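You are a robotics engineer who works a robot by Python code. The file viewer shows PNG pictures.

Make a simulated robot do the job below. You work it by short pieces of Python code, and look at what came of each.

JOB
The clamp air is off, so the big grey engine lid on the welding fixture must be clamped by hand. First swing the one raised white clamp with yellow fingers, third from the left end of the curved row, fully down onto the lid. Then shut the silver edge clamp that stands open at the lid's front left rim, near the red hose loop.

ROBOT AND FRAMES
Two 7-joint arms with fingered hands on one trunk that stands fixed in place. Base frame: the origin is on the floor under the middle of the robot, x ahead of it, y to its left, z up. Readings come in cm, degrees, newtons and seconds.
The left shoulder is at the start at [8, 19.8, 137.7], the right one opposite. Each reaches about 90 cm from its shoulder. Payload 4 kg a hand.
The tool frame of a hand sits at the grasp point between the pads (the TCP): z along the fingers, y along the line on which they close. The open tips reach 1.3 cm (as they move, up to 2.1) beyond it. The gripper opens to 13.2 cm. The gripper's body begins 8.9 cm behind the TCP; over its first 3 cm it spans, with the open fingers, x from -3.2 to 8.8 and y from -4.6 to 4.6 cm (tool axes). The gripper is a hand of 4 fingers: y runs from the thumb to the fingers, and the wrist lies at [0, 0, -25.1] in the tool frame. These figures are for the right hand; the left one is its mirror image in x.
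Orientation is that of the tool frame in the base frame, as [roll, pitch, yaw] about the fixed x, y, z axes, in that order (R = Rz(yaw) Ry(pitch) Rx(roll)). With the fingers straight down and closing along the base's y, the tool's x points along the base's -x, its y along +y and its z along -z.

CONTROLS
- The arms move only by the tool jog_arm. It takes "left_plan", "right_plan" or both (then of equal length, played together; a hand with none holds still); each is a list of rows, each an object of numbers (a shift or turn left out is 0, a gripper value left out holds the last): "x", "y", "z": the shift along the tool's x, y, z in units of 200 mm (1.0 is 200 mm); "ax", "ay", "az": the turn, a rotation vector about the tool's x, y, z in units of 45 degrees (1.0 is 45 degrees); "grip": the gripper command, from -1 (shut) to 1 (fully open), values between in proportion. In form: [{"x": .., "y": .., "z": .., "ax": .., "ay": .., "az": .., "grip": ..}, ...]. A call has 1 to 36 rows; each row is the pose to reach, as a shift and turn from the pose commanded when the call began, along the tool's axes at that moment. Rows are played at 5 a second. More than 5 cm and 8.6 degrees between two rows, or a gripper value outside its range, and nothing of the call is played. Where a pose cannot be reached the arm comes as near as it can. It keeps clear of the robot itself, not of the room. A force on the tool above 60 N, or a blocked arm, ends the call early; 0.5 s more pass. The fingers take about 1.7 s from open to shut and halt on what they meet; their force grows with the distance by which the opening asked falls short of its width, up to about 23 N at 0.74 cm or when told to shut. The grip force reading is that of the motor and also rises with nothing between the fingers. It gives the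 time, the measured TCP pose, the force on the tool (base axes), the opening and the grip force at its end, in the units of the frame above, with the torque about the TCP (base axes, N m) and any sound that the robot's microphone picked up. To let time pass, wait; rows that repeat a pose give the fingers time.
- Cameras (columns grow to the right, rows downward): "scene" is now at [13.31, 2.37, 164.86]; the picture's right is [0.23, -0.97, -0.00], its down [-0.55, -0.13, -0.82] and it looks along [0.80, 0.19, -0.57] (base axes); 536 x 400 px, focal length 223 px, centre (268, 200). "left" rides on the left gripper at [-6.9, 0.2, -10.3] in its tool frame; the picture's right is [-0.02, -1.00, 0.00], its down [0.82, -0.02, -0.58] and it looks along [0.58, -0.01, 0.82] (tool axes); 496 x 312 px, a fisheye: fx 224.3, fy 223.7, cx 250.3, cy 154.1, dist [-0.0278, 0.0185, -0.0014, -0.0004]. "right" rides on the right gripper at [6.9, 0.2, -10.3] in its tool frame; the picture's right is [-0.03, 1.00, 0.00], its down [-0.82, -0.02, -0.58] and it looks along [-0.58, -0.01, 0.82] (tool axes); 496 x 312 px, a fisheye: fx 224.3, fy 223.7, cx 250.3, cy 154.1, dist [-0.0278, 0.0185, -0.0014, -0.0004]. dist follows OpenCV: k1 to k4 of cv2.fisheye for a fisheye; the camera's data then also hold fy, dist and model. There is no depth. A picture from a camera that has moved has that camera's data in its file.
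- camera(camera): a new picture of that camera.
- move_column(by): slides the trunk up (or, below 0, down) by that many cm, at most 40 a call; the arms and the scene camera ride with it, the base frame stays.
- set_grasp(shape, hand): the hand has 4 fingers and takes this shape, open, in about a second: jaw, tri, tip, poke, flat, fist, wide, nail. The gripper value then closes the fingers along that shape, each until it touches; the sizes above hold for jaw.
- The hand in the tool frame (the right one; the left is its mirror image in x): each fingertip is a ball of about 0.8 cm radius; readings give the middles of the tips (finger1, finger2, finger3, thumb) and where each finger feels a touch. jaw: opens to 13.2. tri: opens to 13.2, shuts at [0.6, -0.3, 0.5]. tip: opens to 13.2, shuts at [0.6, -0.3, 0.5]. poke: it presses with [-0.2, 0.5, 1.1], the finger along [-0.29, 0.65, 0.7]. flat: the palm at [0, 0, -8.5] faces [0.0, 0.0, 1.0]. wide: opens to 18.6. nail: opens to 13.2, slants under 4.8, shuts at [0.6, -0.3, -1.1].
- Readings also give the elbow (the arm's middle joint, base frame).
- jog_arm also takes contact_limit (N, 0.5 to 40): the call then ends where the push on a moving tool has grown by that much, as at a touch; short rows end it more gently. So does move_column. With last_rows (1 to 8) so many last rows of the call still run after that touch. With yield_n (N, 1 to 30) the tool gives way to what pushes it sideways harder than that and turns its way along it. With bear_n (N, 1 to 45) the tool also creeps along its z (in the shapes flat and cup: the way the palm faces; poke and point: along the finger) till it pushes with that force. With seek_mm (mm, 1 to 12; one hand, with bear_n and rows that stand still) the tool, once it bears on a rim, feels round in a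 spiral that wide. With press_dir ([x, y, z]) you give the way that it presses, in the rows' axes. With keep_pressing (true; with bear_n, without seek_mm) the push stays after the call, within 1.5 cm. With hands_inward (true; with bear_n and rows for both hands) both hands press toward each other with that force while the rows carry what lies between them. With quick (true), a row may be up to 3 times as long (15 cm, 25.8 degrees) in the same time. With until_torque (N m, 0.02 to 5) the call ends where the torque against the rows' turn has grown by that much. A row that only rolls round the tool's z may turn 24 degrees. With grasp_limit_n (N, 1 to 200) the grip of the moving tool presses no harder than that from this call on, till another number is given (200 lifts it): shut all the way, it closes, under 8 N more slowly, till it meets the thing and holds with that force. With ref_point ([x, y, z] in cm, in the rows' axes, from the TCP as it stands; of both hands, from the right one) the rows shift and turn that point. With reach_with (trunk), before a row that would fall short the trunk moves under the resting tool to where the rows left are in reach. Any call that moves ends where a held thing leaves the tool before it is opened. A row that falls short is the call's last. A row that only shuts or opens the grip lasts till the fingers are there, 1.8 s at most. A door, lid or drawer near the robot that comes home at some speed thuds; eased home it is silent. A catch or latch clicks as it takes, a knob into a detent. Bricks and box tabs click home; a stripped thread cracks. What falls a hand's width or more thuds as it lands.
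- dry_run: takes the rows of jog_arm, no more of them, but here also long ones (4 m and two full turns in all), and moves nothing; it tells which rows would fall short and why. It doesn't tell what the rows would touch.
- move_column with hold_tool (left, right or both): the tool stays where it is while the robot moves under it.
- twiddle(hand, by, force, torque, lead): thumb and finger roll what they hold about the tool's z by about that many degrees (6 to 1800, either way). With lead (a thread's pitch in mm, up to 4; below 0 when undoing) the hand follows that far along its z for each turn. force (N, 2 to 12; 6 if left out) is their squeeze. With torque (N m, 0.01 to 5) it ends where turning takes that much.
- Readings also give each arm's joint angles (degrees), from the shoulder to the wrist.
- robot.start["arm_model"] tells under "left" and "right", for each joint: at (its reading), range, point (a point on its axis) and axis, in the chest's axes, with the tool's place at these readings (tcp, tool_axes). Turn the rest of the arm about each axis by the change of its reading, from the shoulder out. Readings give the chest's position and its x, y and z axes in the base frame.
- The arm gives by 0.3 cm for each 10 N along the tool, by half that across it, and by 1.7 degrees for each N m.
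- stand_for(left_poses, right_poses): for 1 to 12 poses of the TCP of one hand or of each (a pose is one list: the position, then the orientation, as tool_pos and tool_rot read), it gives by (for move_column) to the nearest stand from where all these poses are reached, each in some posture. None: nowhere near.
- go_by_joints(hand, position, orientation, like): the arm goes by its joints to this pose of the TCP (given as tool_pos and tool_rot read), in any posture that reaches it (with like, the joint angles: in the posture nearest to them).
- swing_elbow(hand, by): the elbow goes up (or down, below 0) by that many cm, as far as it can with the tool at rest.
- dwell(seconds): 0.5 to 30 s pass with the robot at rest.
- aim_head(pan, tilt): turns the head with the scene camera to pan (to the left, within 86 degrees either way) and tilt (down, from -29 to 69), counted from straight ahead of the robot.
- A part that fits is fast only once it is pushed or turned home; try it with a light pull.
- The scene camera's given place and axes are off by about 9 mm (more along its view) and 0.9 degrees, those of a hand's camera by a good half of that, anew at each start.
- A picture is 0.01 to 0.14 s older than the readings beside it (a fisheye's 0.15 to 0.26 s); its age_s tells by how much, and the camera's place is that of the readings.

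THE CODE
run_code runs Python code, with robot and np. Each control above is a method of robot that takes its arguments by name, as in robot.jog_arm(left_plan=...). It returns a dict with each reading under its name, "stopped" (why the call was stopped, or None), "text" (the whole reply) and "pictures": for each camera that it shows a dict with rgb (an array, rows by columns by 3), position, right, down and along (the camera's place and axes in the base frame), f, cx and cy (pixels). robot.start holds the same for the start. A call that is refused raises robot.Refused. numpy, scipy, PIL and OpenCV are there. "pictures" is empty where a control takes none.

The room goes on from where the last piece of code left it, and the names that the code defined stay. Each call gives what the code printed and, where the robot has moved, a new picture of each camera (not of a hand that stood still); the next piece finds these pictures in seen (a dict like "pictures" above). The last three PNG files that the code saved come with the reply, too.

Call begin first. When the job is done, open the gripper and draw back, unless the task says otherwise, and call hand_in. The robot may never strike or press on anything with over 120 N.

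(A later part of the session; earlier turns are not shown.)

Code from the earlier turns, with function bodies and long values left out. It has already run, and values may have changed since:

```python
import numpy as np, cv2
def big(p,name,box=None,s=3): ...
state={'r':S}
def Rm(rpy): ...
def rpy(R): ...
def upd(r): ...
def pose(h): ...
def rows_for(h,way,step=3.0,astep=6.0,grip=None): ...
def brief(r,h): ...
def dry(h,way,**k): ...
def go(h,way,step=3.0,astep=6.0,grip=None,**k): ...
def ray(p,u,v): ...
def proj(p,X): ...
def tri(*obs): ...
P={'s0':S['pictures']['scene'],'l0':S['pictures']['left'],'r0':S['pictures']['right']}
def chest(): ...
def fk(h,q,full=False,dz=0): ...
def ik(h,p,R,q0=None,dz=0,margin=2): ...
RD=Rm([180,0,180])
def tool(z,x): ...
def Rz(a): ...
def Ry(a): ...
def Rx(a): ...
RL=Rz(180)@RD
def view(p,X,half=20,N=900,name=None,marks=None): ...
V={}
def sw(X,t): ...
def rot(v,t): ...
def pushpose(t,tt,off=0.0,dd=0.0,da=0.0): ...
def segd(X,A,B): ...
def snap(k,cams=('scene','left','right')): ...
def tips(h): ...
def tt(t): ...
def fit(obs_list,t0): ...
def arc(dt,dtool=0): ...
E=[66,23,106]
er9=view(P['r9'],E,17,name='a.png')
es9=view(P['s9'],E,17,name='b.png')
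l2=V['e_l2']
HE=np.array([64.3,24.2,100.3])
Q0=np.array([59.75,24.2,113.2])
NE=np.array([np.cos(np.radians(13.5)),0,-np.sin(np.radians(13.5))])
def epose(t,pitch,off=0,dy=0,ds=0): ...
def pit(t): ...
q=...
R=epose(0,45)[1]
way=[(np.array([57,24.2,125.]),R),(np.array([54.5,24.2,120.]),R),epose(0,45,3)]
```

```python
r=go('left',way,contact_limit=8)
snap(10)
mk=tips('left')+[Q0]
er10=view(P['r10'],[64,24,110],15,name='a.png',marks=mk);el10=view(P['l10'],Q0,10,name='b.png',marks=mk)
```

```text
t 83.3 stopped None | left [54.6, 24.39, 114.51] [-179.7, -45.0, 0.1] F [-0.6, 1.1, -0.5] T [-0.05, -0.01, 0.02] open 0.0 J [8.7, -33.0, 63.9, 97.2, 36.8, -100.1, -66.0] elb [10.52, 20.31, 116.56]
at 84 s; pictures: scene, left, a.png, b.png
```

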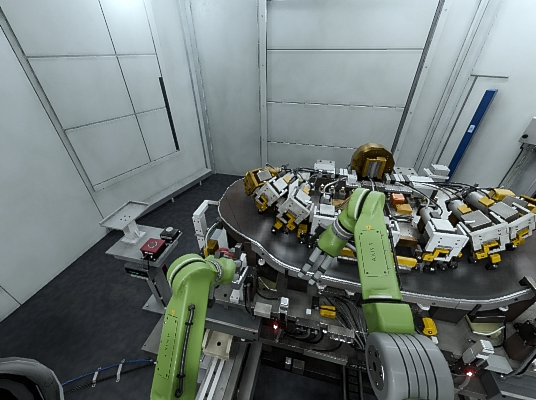

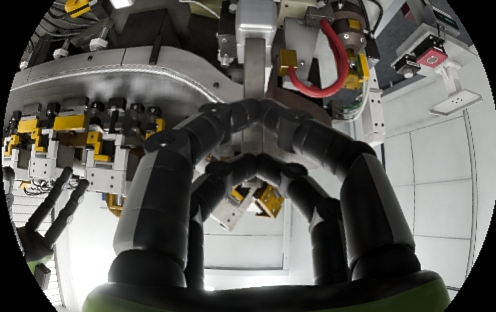

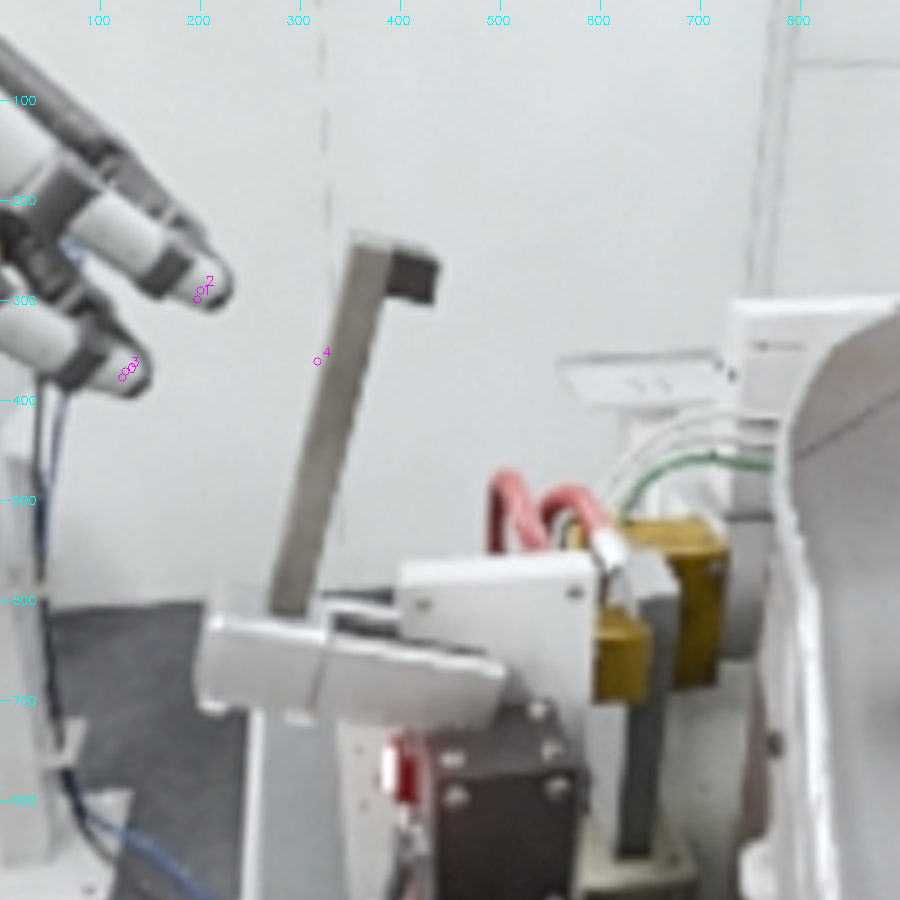

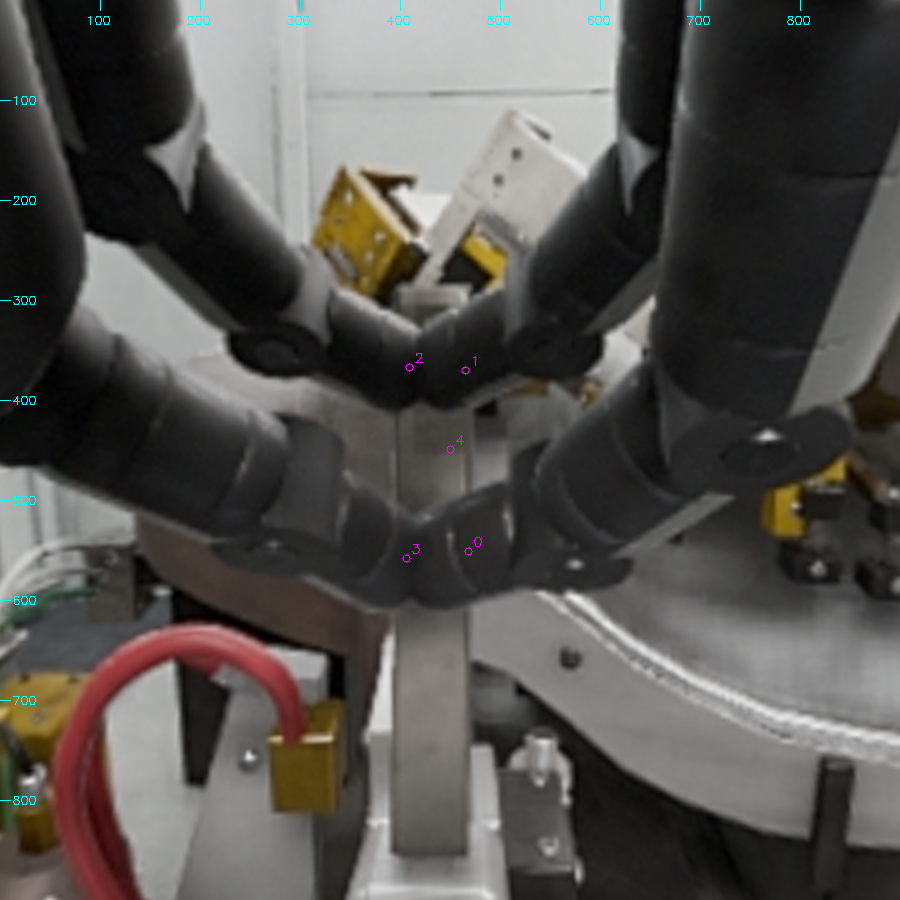

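```python
r=go('left',[epose(t,pit(t),ds=-0.7) for t in [0,5,10,15,20,25]],step=1.0,contact_limit=20)
snap(11)
mk=tips('left')+[HE,HE+Ry(25)@(np.array([60.6,23.5,116.7])-HE)]
er11=view(P['r11'],[66,24,110],15,name='a.png',marks=mk);el11=view(P['l11'],HE+Ry(25)@(Q0-HE),10,name='b.png',marks=mk)
```

```text
t 88.1 stopped None | left [63.76, 24.04, 114.98] [180.0, -36.9, -0.2] F [-3.0, -0.8, 1.7] T [0.0, -0.07, 0.02] open 0.0 J [6.0, -7.5, 64.1, 69.2, 38.3, -108.1, -60.5] elb [21.47, 21.2, 119.98]
at 89 s; pictures: scene, left, a.png, b.png
```

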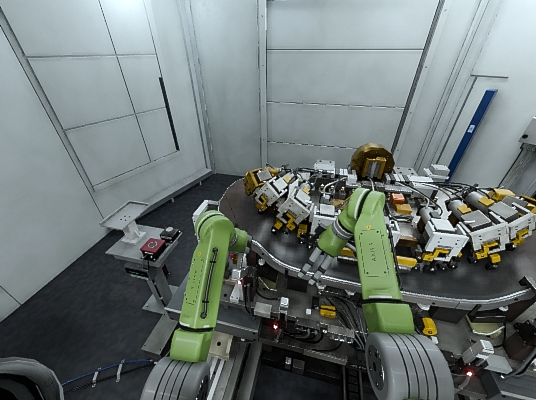

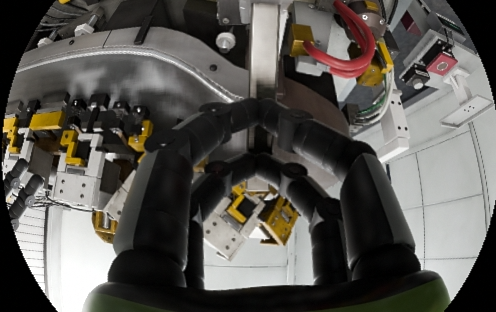

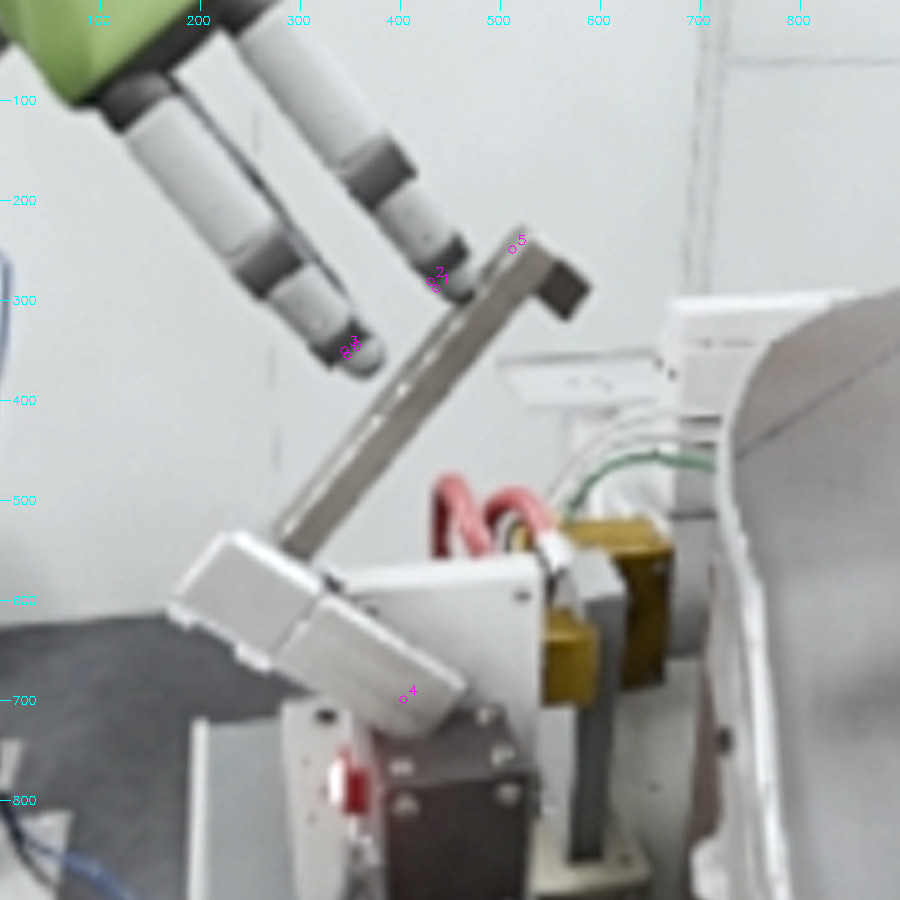

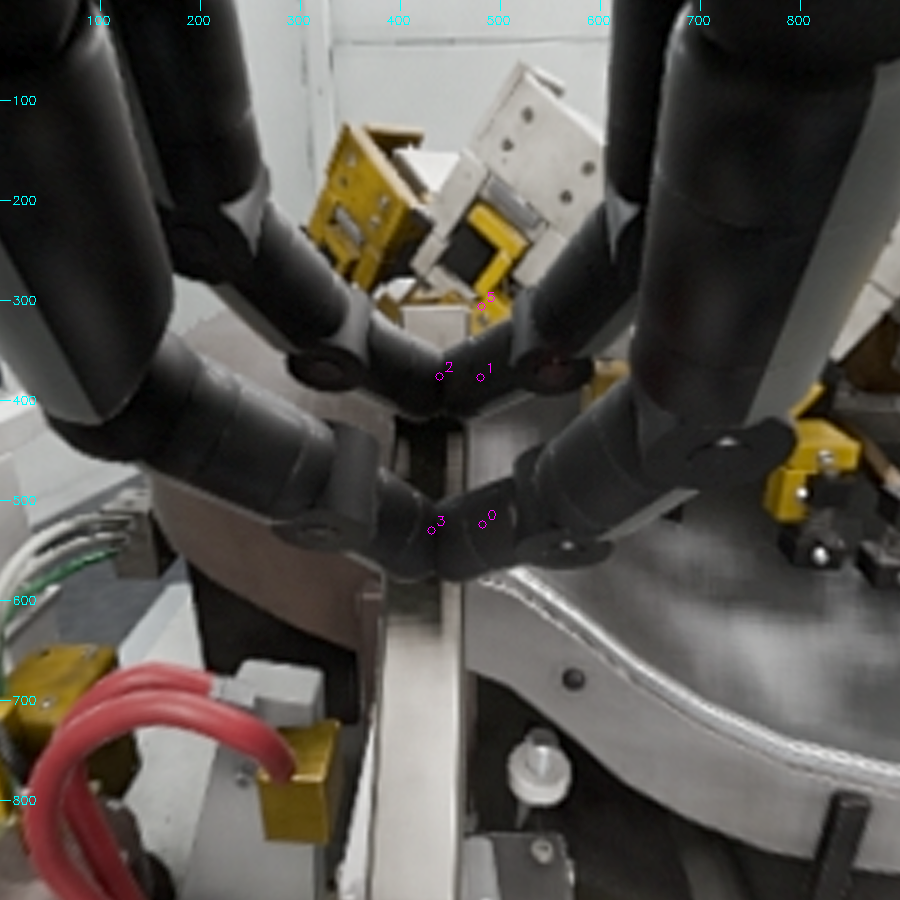

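```python
r=go('left',[epose(t,pit(t),ds=-0.7,dy=0.15) for t in [30,35,40,45,50,55]],step=1.0,contact_limit=15)
snap(12)
mk=tips('left')+[HE,HE+Ry(55)@(np.array([60.6,23.5,116.7])-HE)]
er12=view(P['r12'],[69,24,110],15,name='a.png',marks=mk);el12=view(P['l12'],HE+Ry(55)@(Q0-HE),10,name='b.png',marks=mk)
```

```text
t 92.1 stopped None | left [71.18, 24.3, 112.72] [179.6, -26.9, 0.0] F [-1.1, -1.5, 6.0] T [-0.02, 0.13, 0.01] open 0.0 J [5.2, 19.3, 52.0, 44.4, 37.1, -107.9, -60.2] elb [30.45, 21.85, 125.0]
at 93 s; pictures: scene, left, a.png, b.png
```

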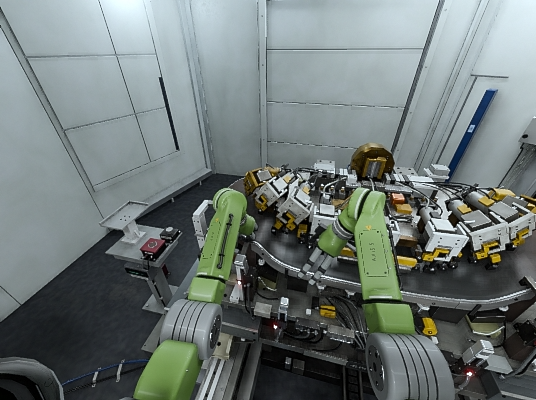

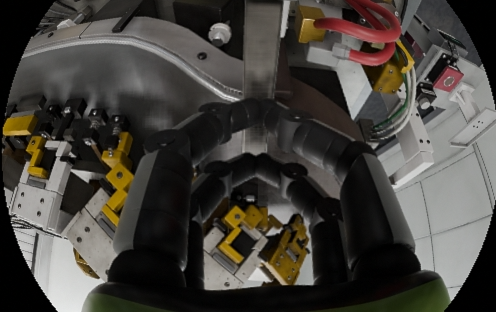

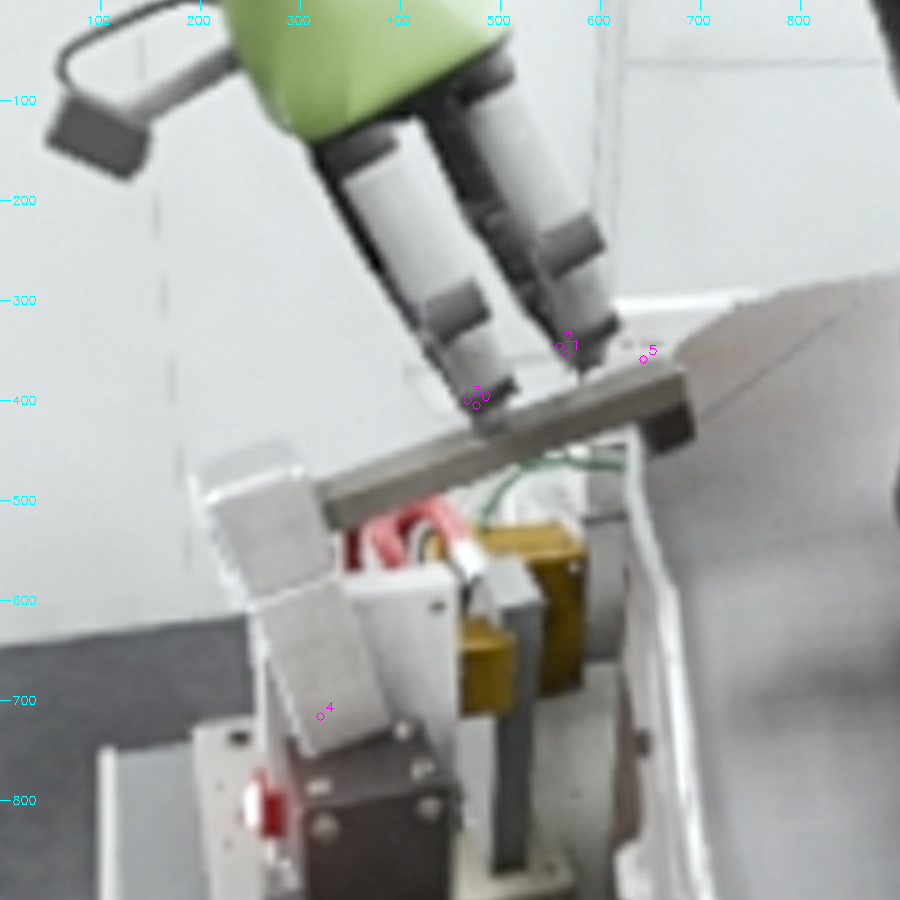

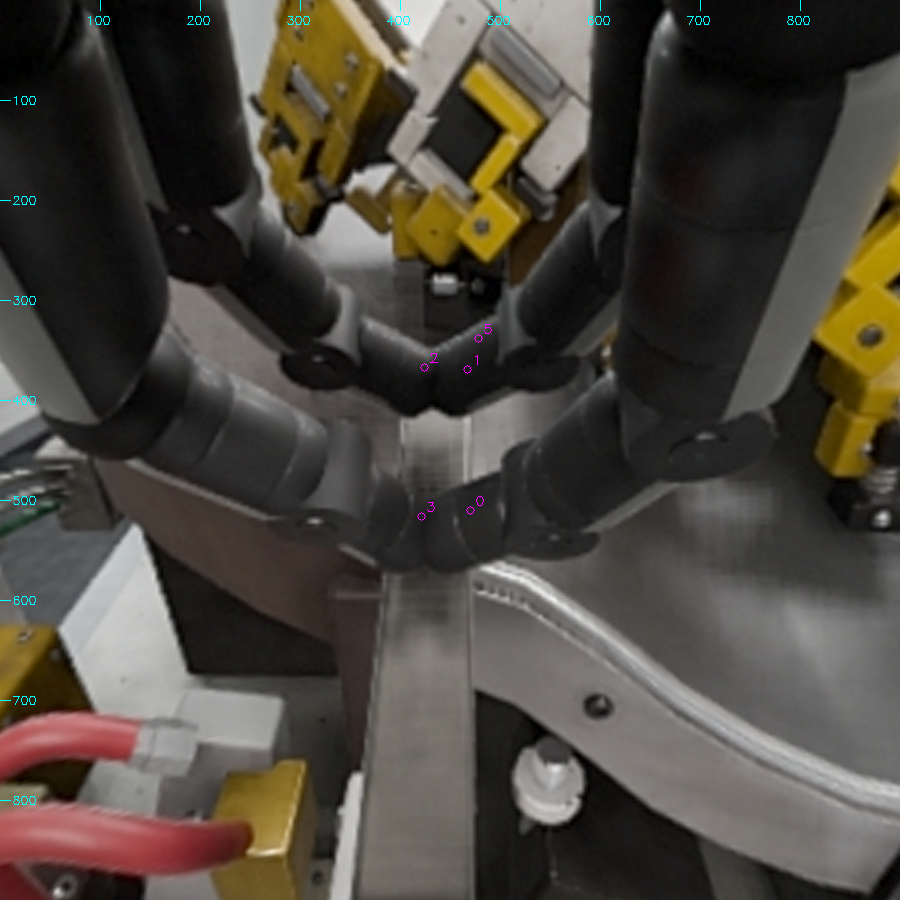

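```python
r=go('left',[epose(t,pit(t)+(t-55)*0.15,ds=-0.4,dy=0.15) for t in np.arange(57,84,2)],step=0.4,contact_limit=12)
snap(13)
print(state['r']['left_contact_force'])
er13=view(P['r13'],[70,24,108],15,name='a.png',marks=tips('left'))
```

```text
t 96.7 stopped stopped in row 18 (left hand): the force on the tool changed by as much as was asked; the commanded pose now lies on the row's line, as far along as the tool got | left [74.49, 24.44, 110.79] [-179.7, -19.0, 0.1] F [1.8, -0.2, 2.9] T [0.01, 0.03, -0.02] open 0.0 J [4.4, 38.5, 38.6, 29.2, 34.5, -105.6, -60.6] elb [35.43, 21.82, 129.72]
    heard: click
[0.4, -0.5, 2.6]
at 97 s; pictures: scene, left, a.png
```

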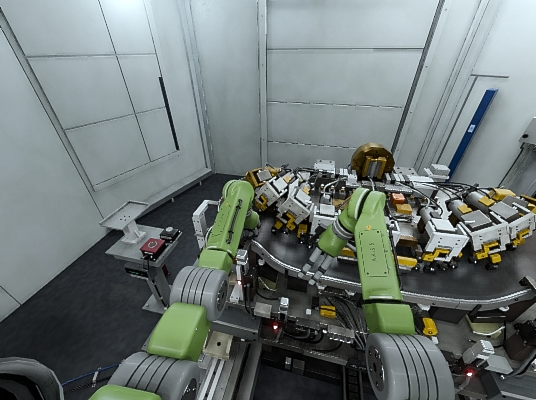

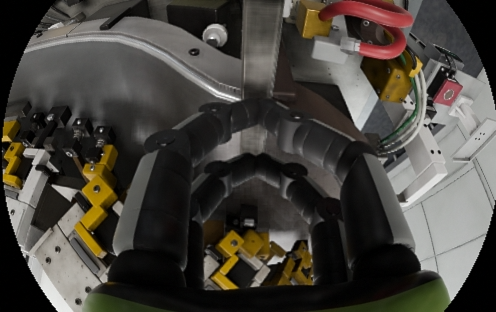

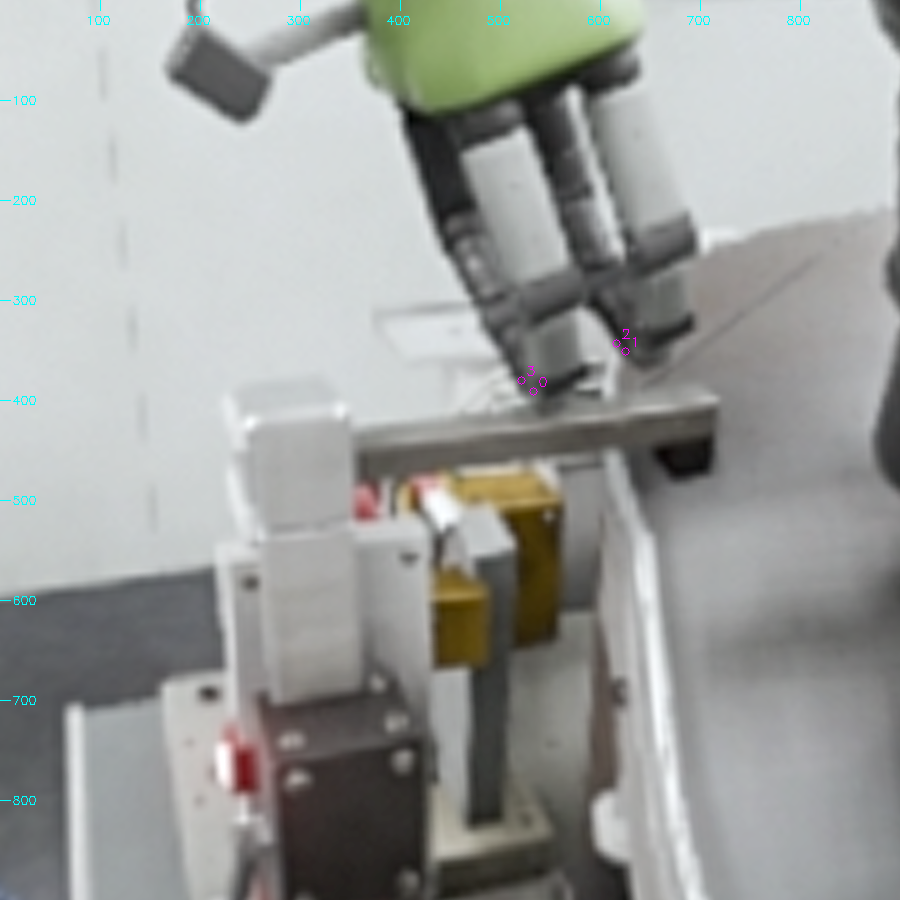

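```python
p,R=pose('left')
r=go('left',[(p+[0.1,0,-0.8],R)],step=0.1,contact_limit=14)
snap(14,('right',));print(state['r']['left_contact_force'])
view(P['r14'],[70,24,108],15,name='a.png')
p,R=pose('left')
way=[(p+[-0.5,0,4],R),(np.array([70,25,122.]),Ry(-22)@RL),(np.array([60,28,127.]),Ry(-30)@RL)]
d=dry('left',way)
if 'every row' in d['text']:
    r=go('left',way)
    r=upd(robot.jog_arm(left_plan=[{'grip':1}]))
upd(robot.dwell(seconds=2))
snap(15)
view(P['r15'],[70,24,108],15,name='b.png');view(P['l15'],[80,18,108],20,name='c.png')
```

```text
t 99.2 stopped None | left [74.39, 24.45, 110.74] [-179.7, -19.2, 0.2] F [-0.8, -1.2, 14.1] T [-0.05, 0.3, 0.06] open 0.0 J [4.5, 39.0, 37.8, 29.0, 34.1, -104.7, -61.2] elb [35.7, 21.99, 129.91]
[-1.8, -1.5, 13.9]
every row is in reach
left fingertips at the last pose, as now bent (base frame): [[58.7, 27.4, 124.9], [61.9, 27.4, 126.7], [61.9, 28.4, 126.7], [58.7, 28.4, 125.0]]
t 102.7 stopped None | left [59.96, 28.08, 126.05] [179.8, -30.1, -0.1] F [-0.5, -0.2, 0.6] T [-0.01, 0.04, 0.03] open 0.0 J [12.2, -2.9, 88.5, 50.4, 57.0, -135.2, -48.3] elb [23.47, 23.14, 128.63]
at 107 s; pictures: scene, left, a.png, b.png, c.png
```

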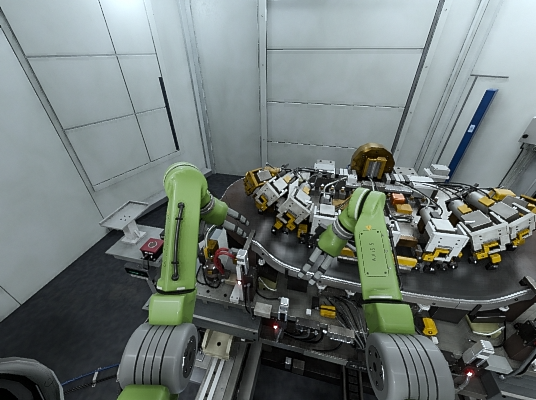

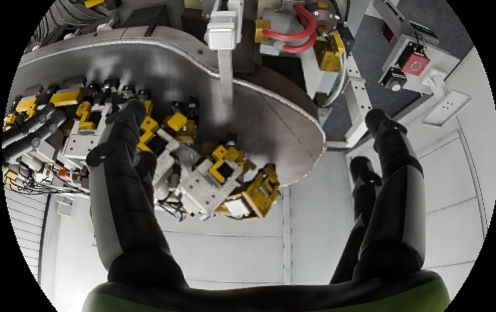

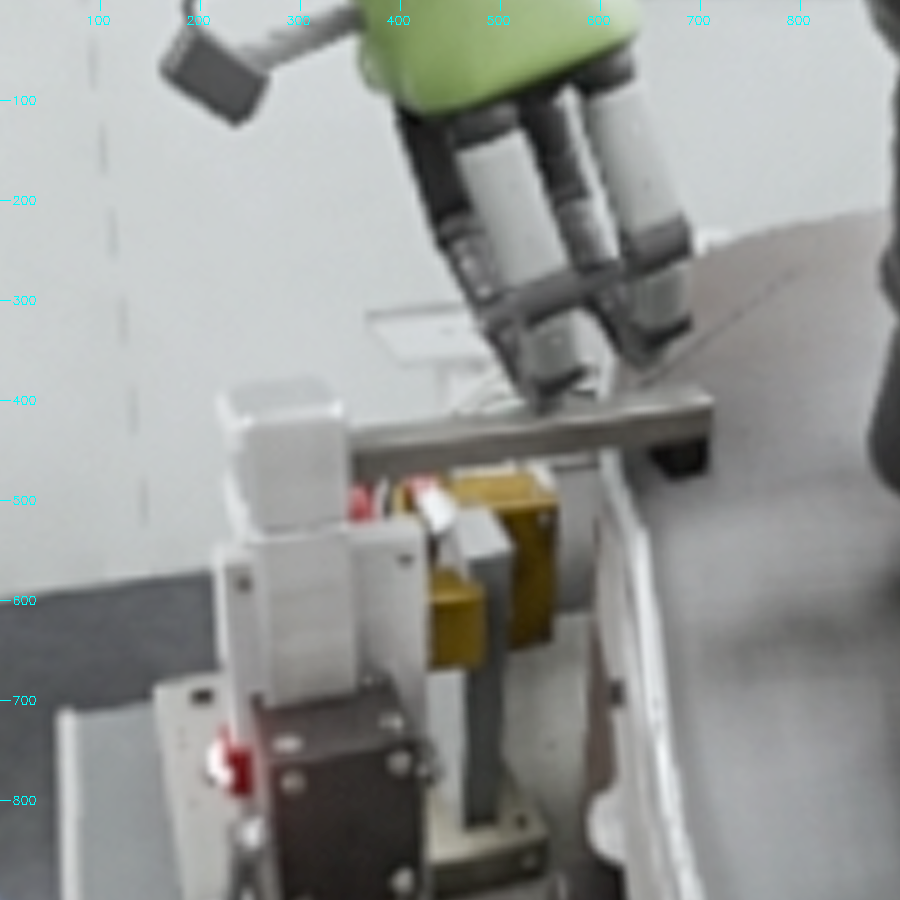

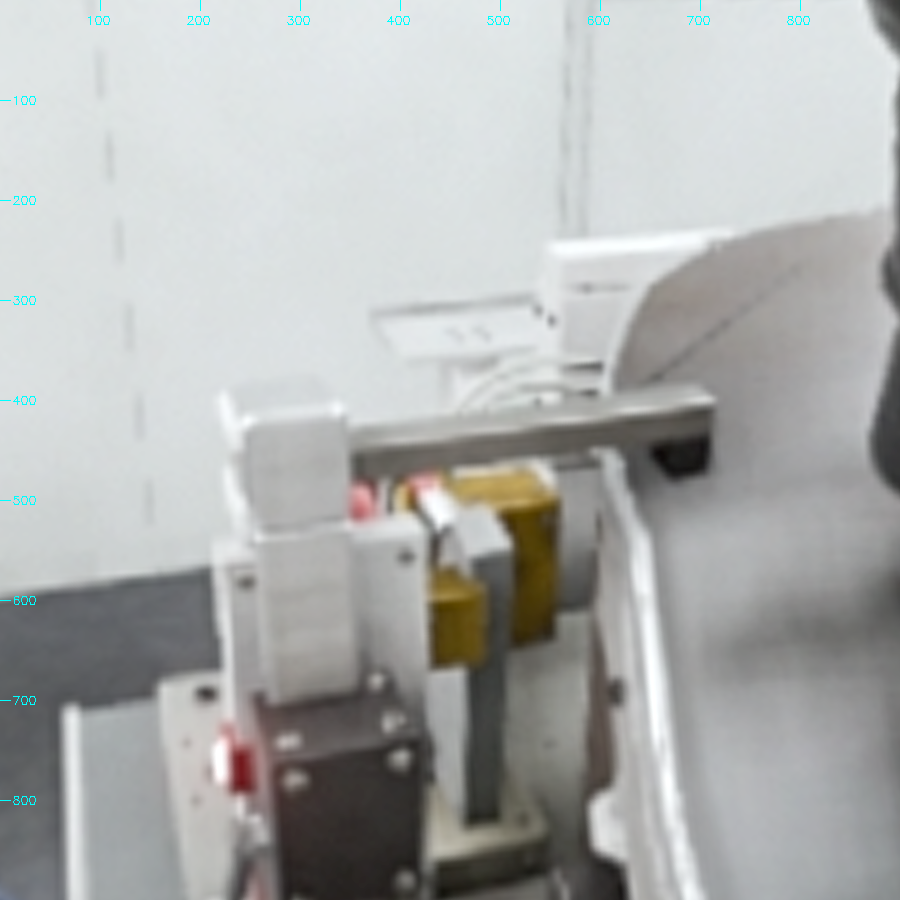

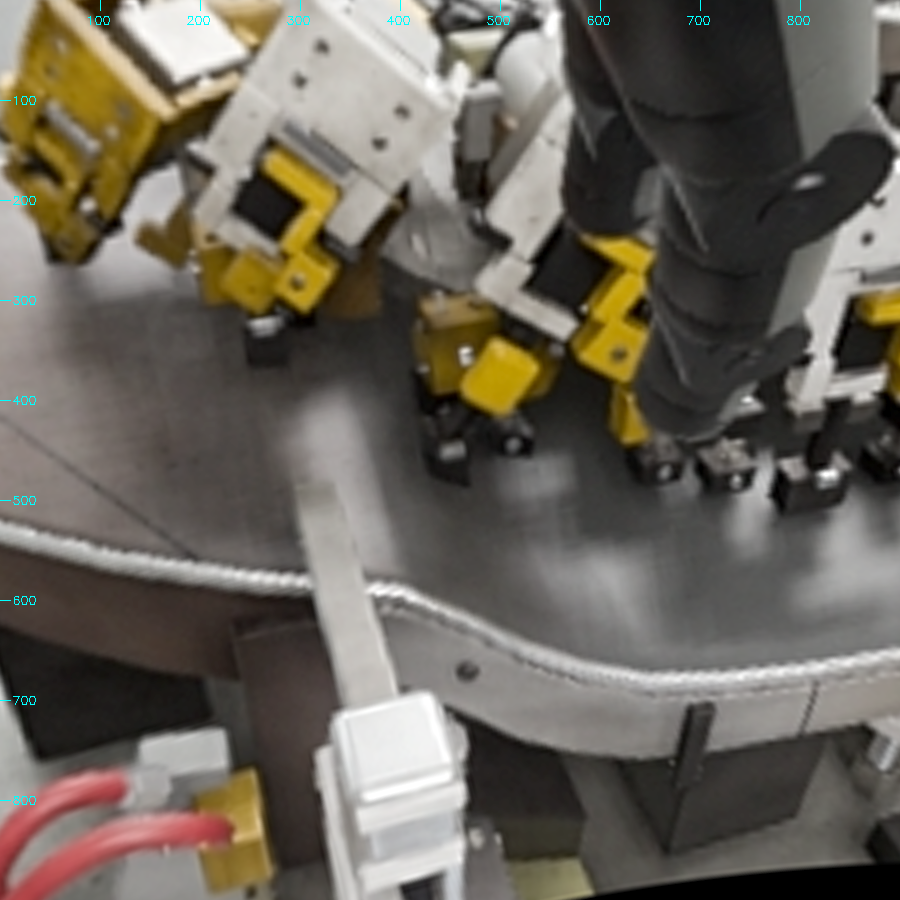

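```python
way=[(np.array([60,-8,124.]),Rz(50)@Ry(-28)@RD),(np.array([54,-25,127.]),Rz(10)@Ry(-30)@RD),(np.array([50,-42,126.]),Rz(-15)@Ry(-30)@RD)]
d=dry('right',way)
if 'every row' in d['text']: r=go('right',way)
upd(robot.dwell(seconds=3));snap(16)
print(state['r']['left_contact_force'],state['r']['right_contact_force'],state['r']['left_opening'],state['r']['right_opening'])
big(P['s16'],'a.png',(190,130,536,380),4)
```

```text
every row is in reach
right fingertips at the last pose, as now bent (base frame): [[50.8, -34.5, 124.9], [53.8, -35.3, 126.7], [49.9, -49.6, 126.7], [46.9, -48.8, 124.9]]
t 112.1 stopped None | right [50.22, -42.07, 126.25] [179.9, 30.1, 164.8] F [0.9, -0.2, -0.2] T [-0.02, -0.01, 0.02] open 13.18 J [32.5, -9.5, 83.9, 69.4, 125.7, 152.5, 15.0] elb [20.21, -27.43, 125.66]
[0.2, -0.3, 0.3] [-0.5, -0.5, 0.3] 13.12 13.18
at 116 s; pictures: scene, right, a.png
```

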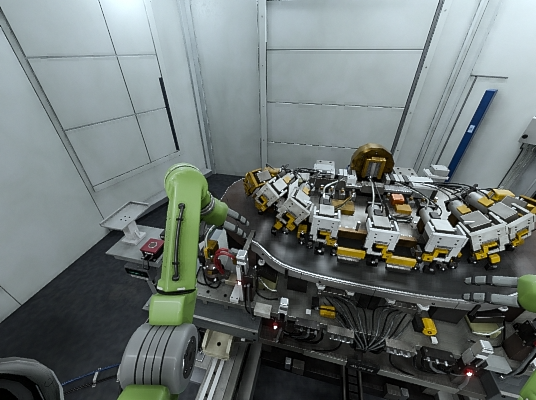

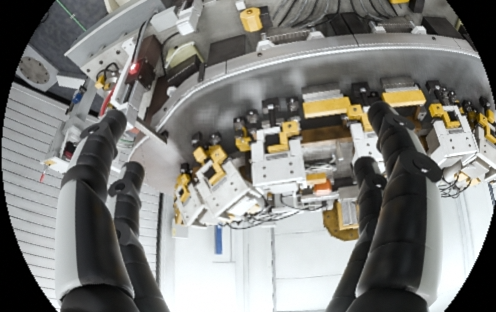

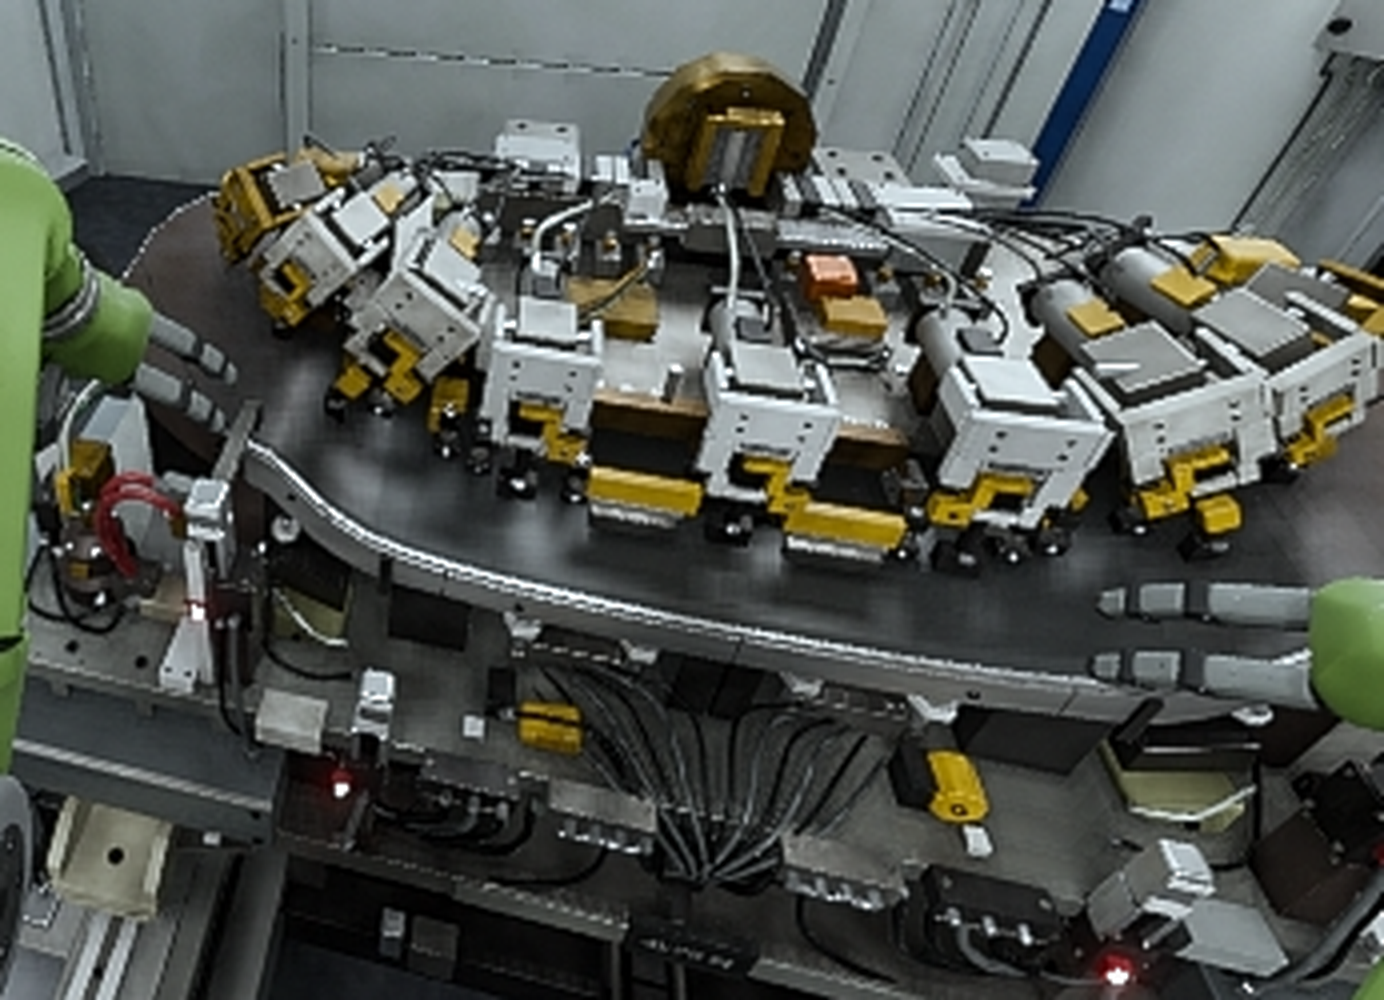

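Request:
hand_in()

```text
Handed in.
```

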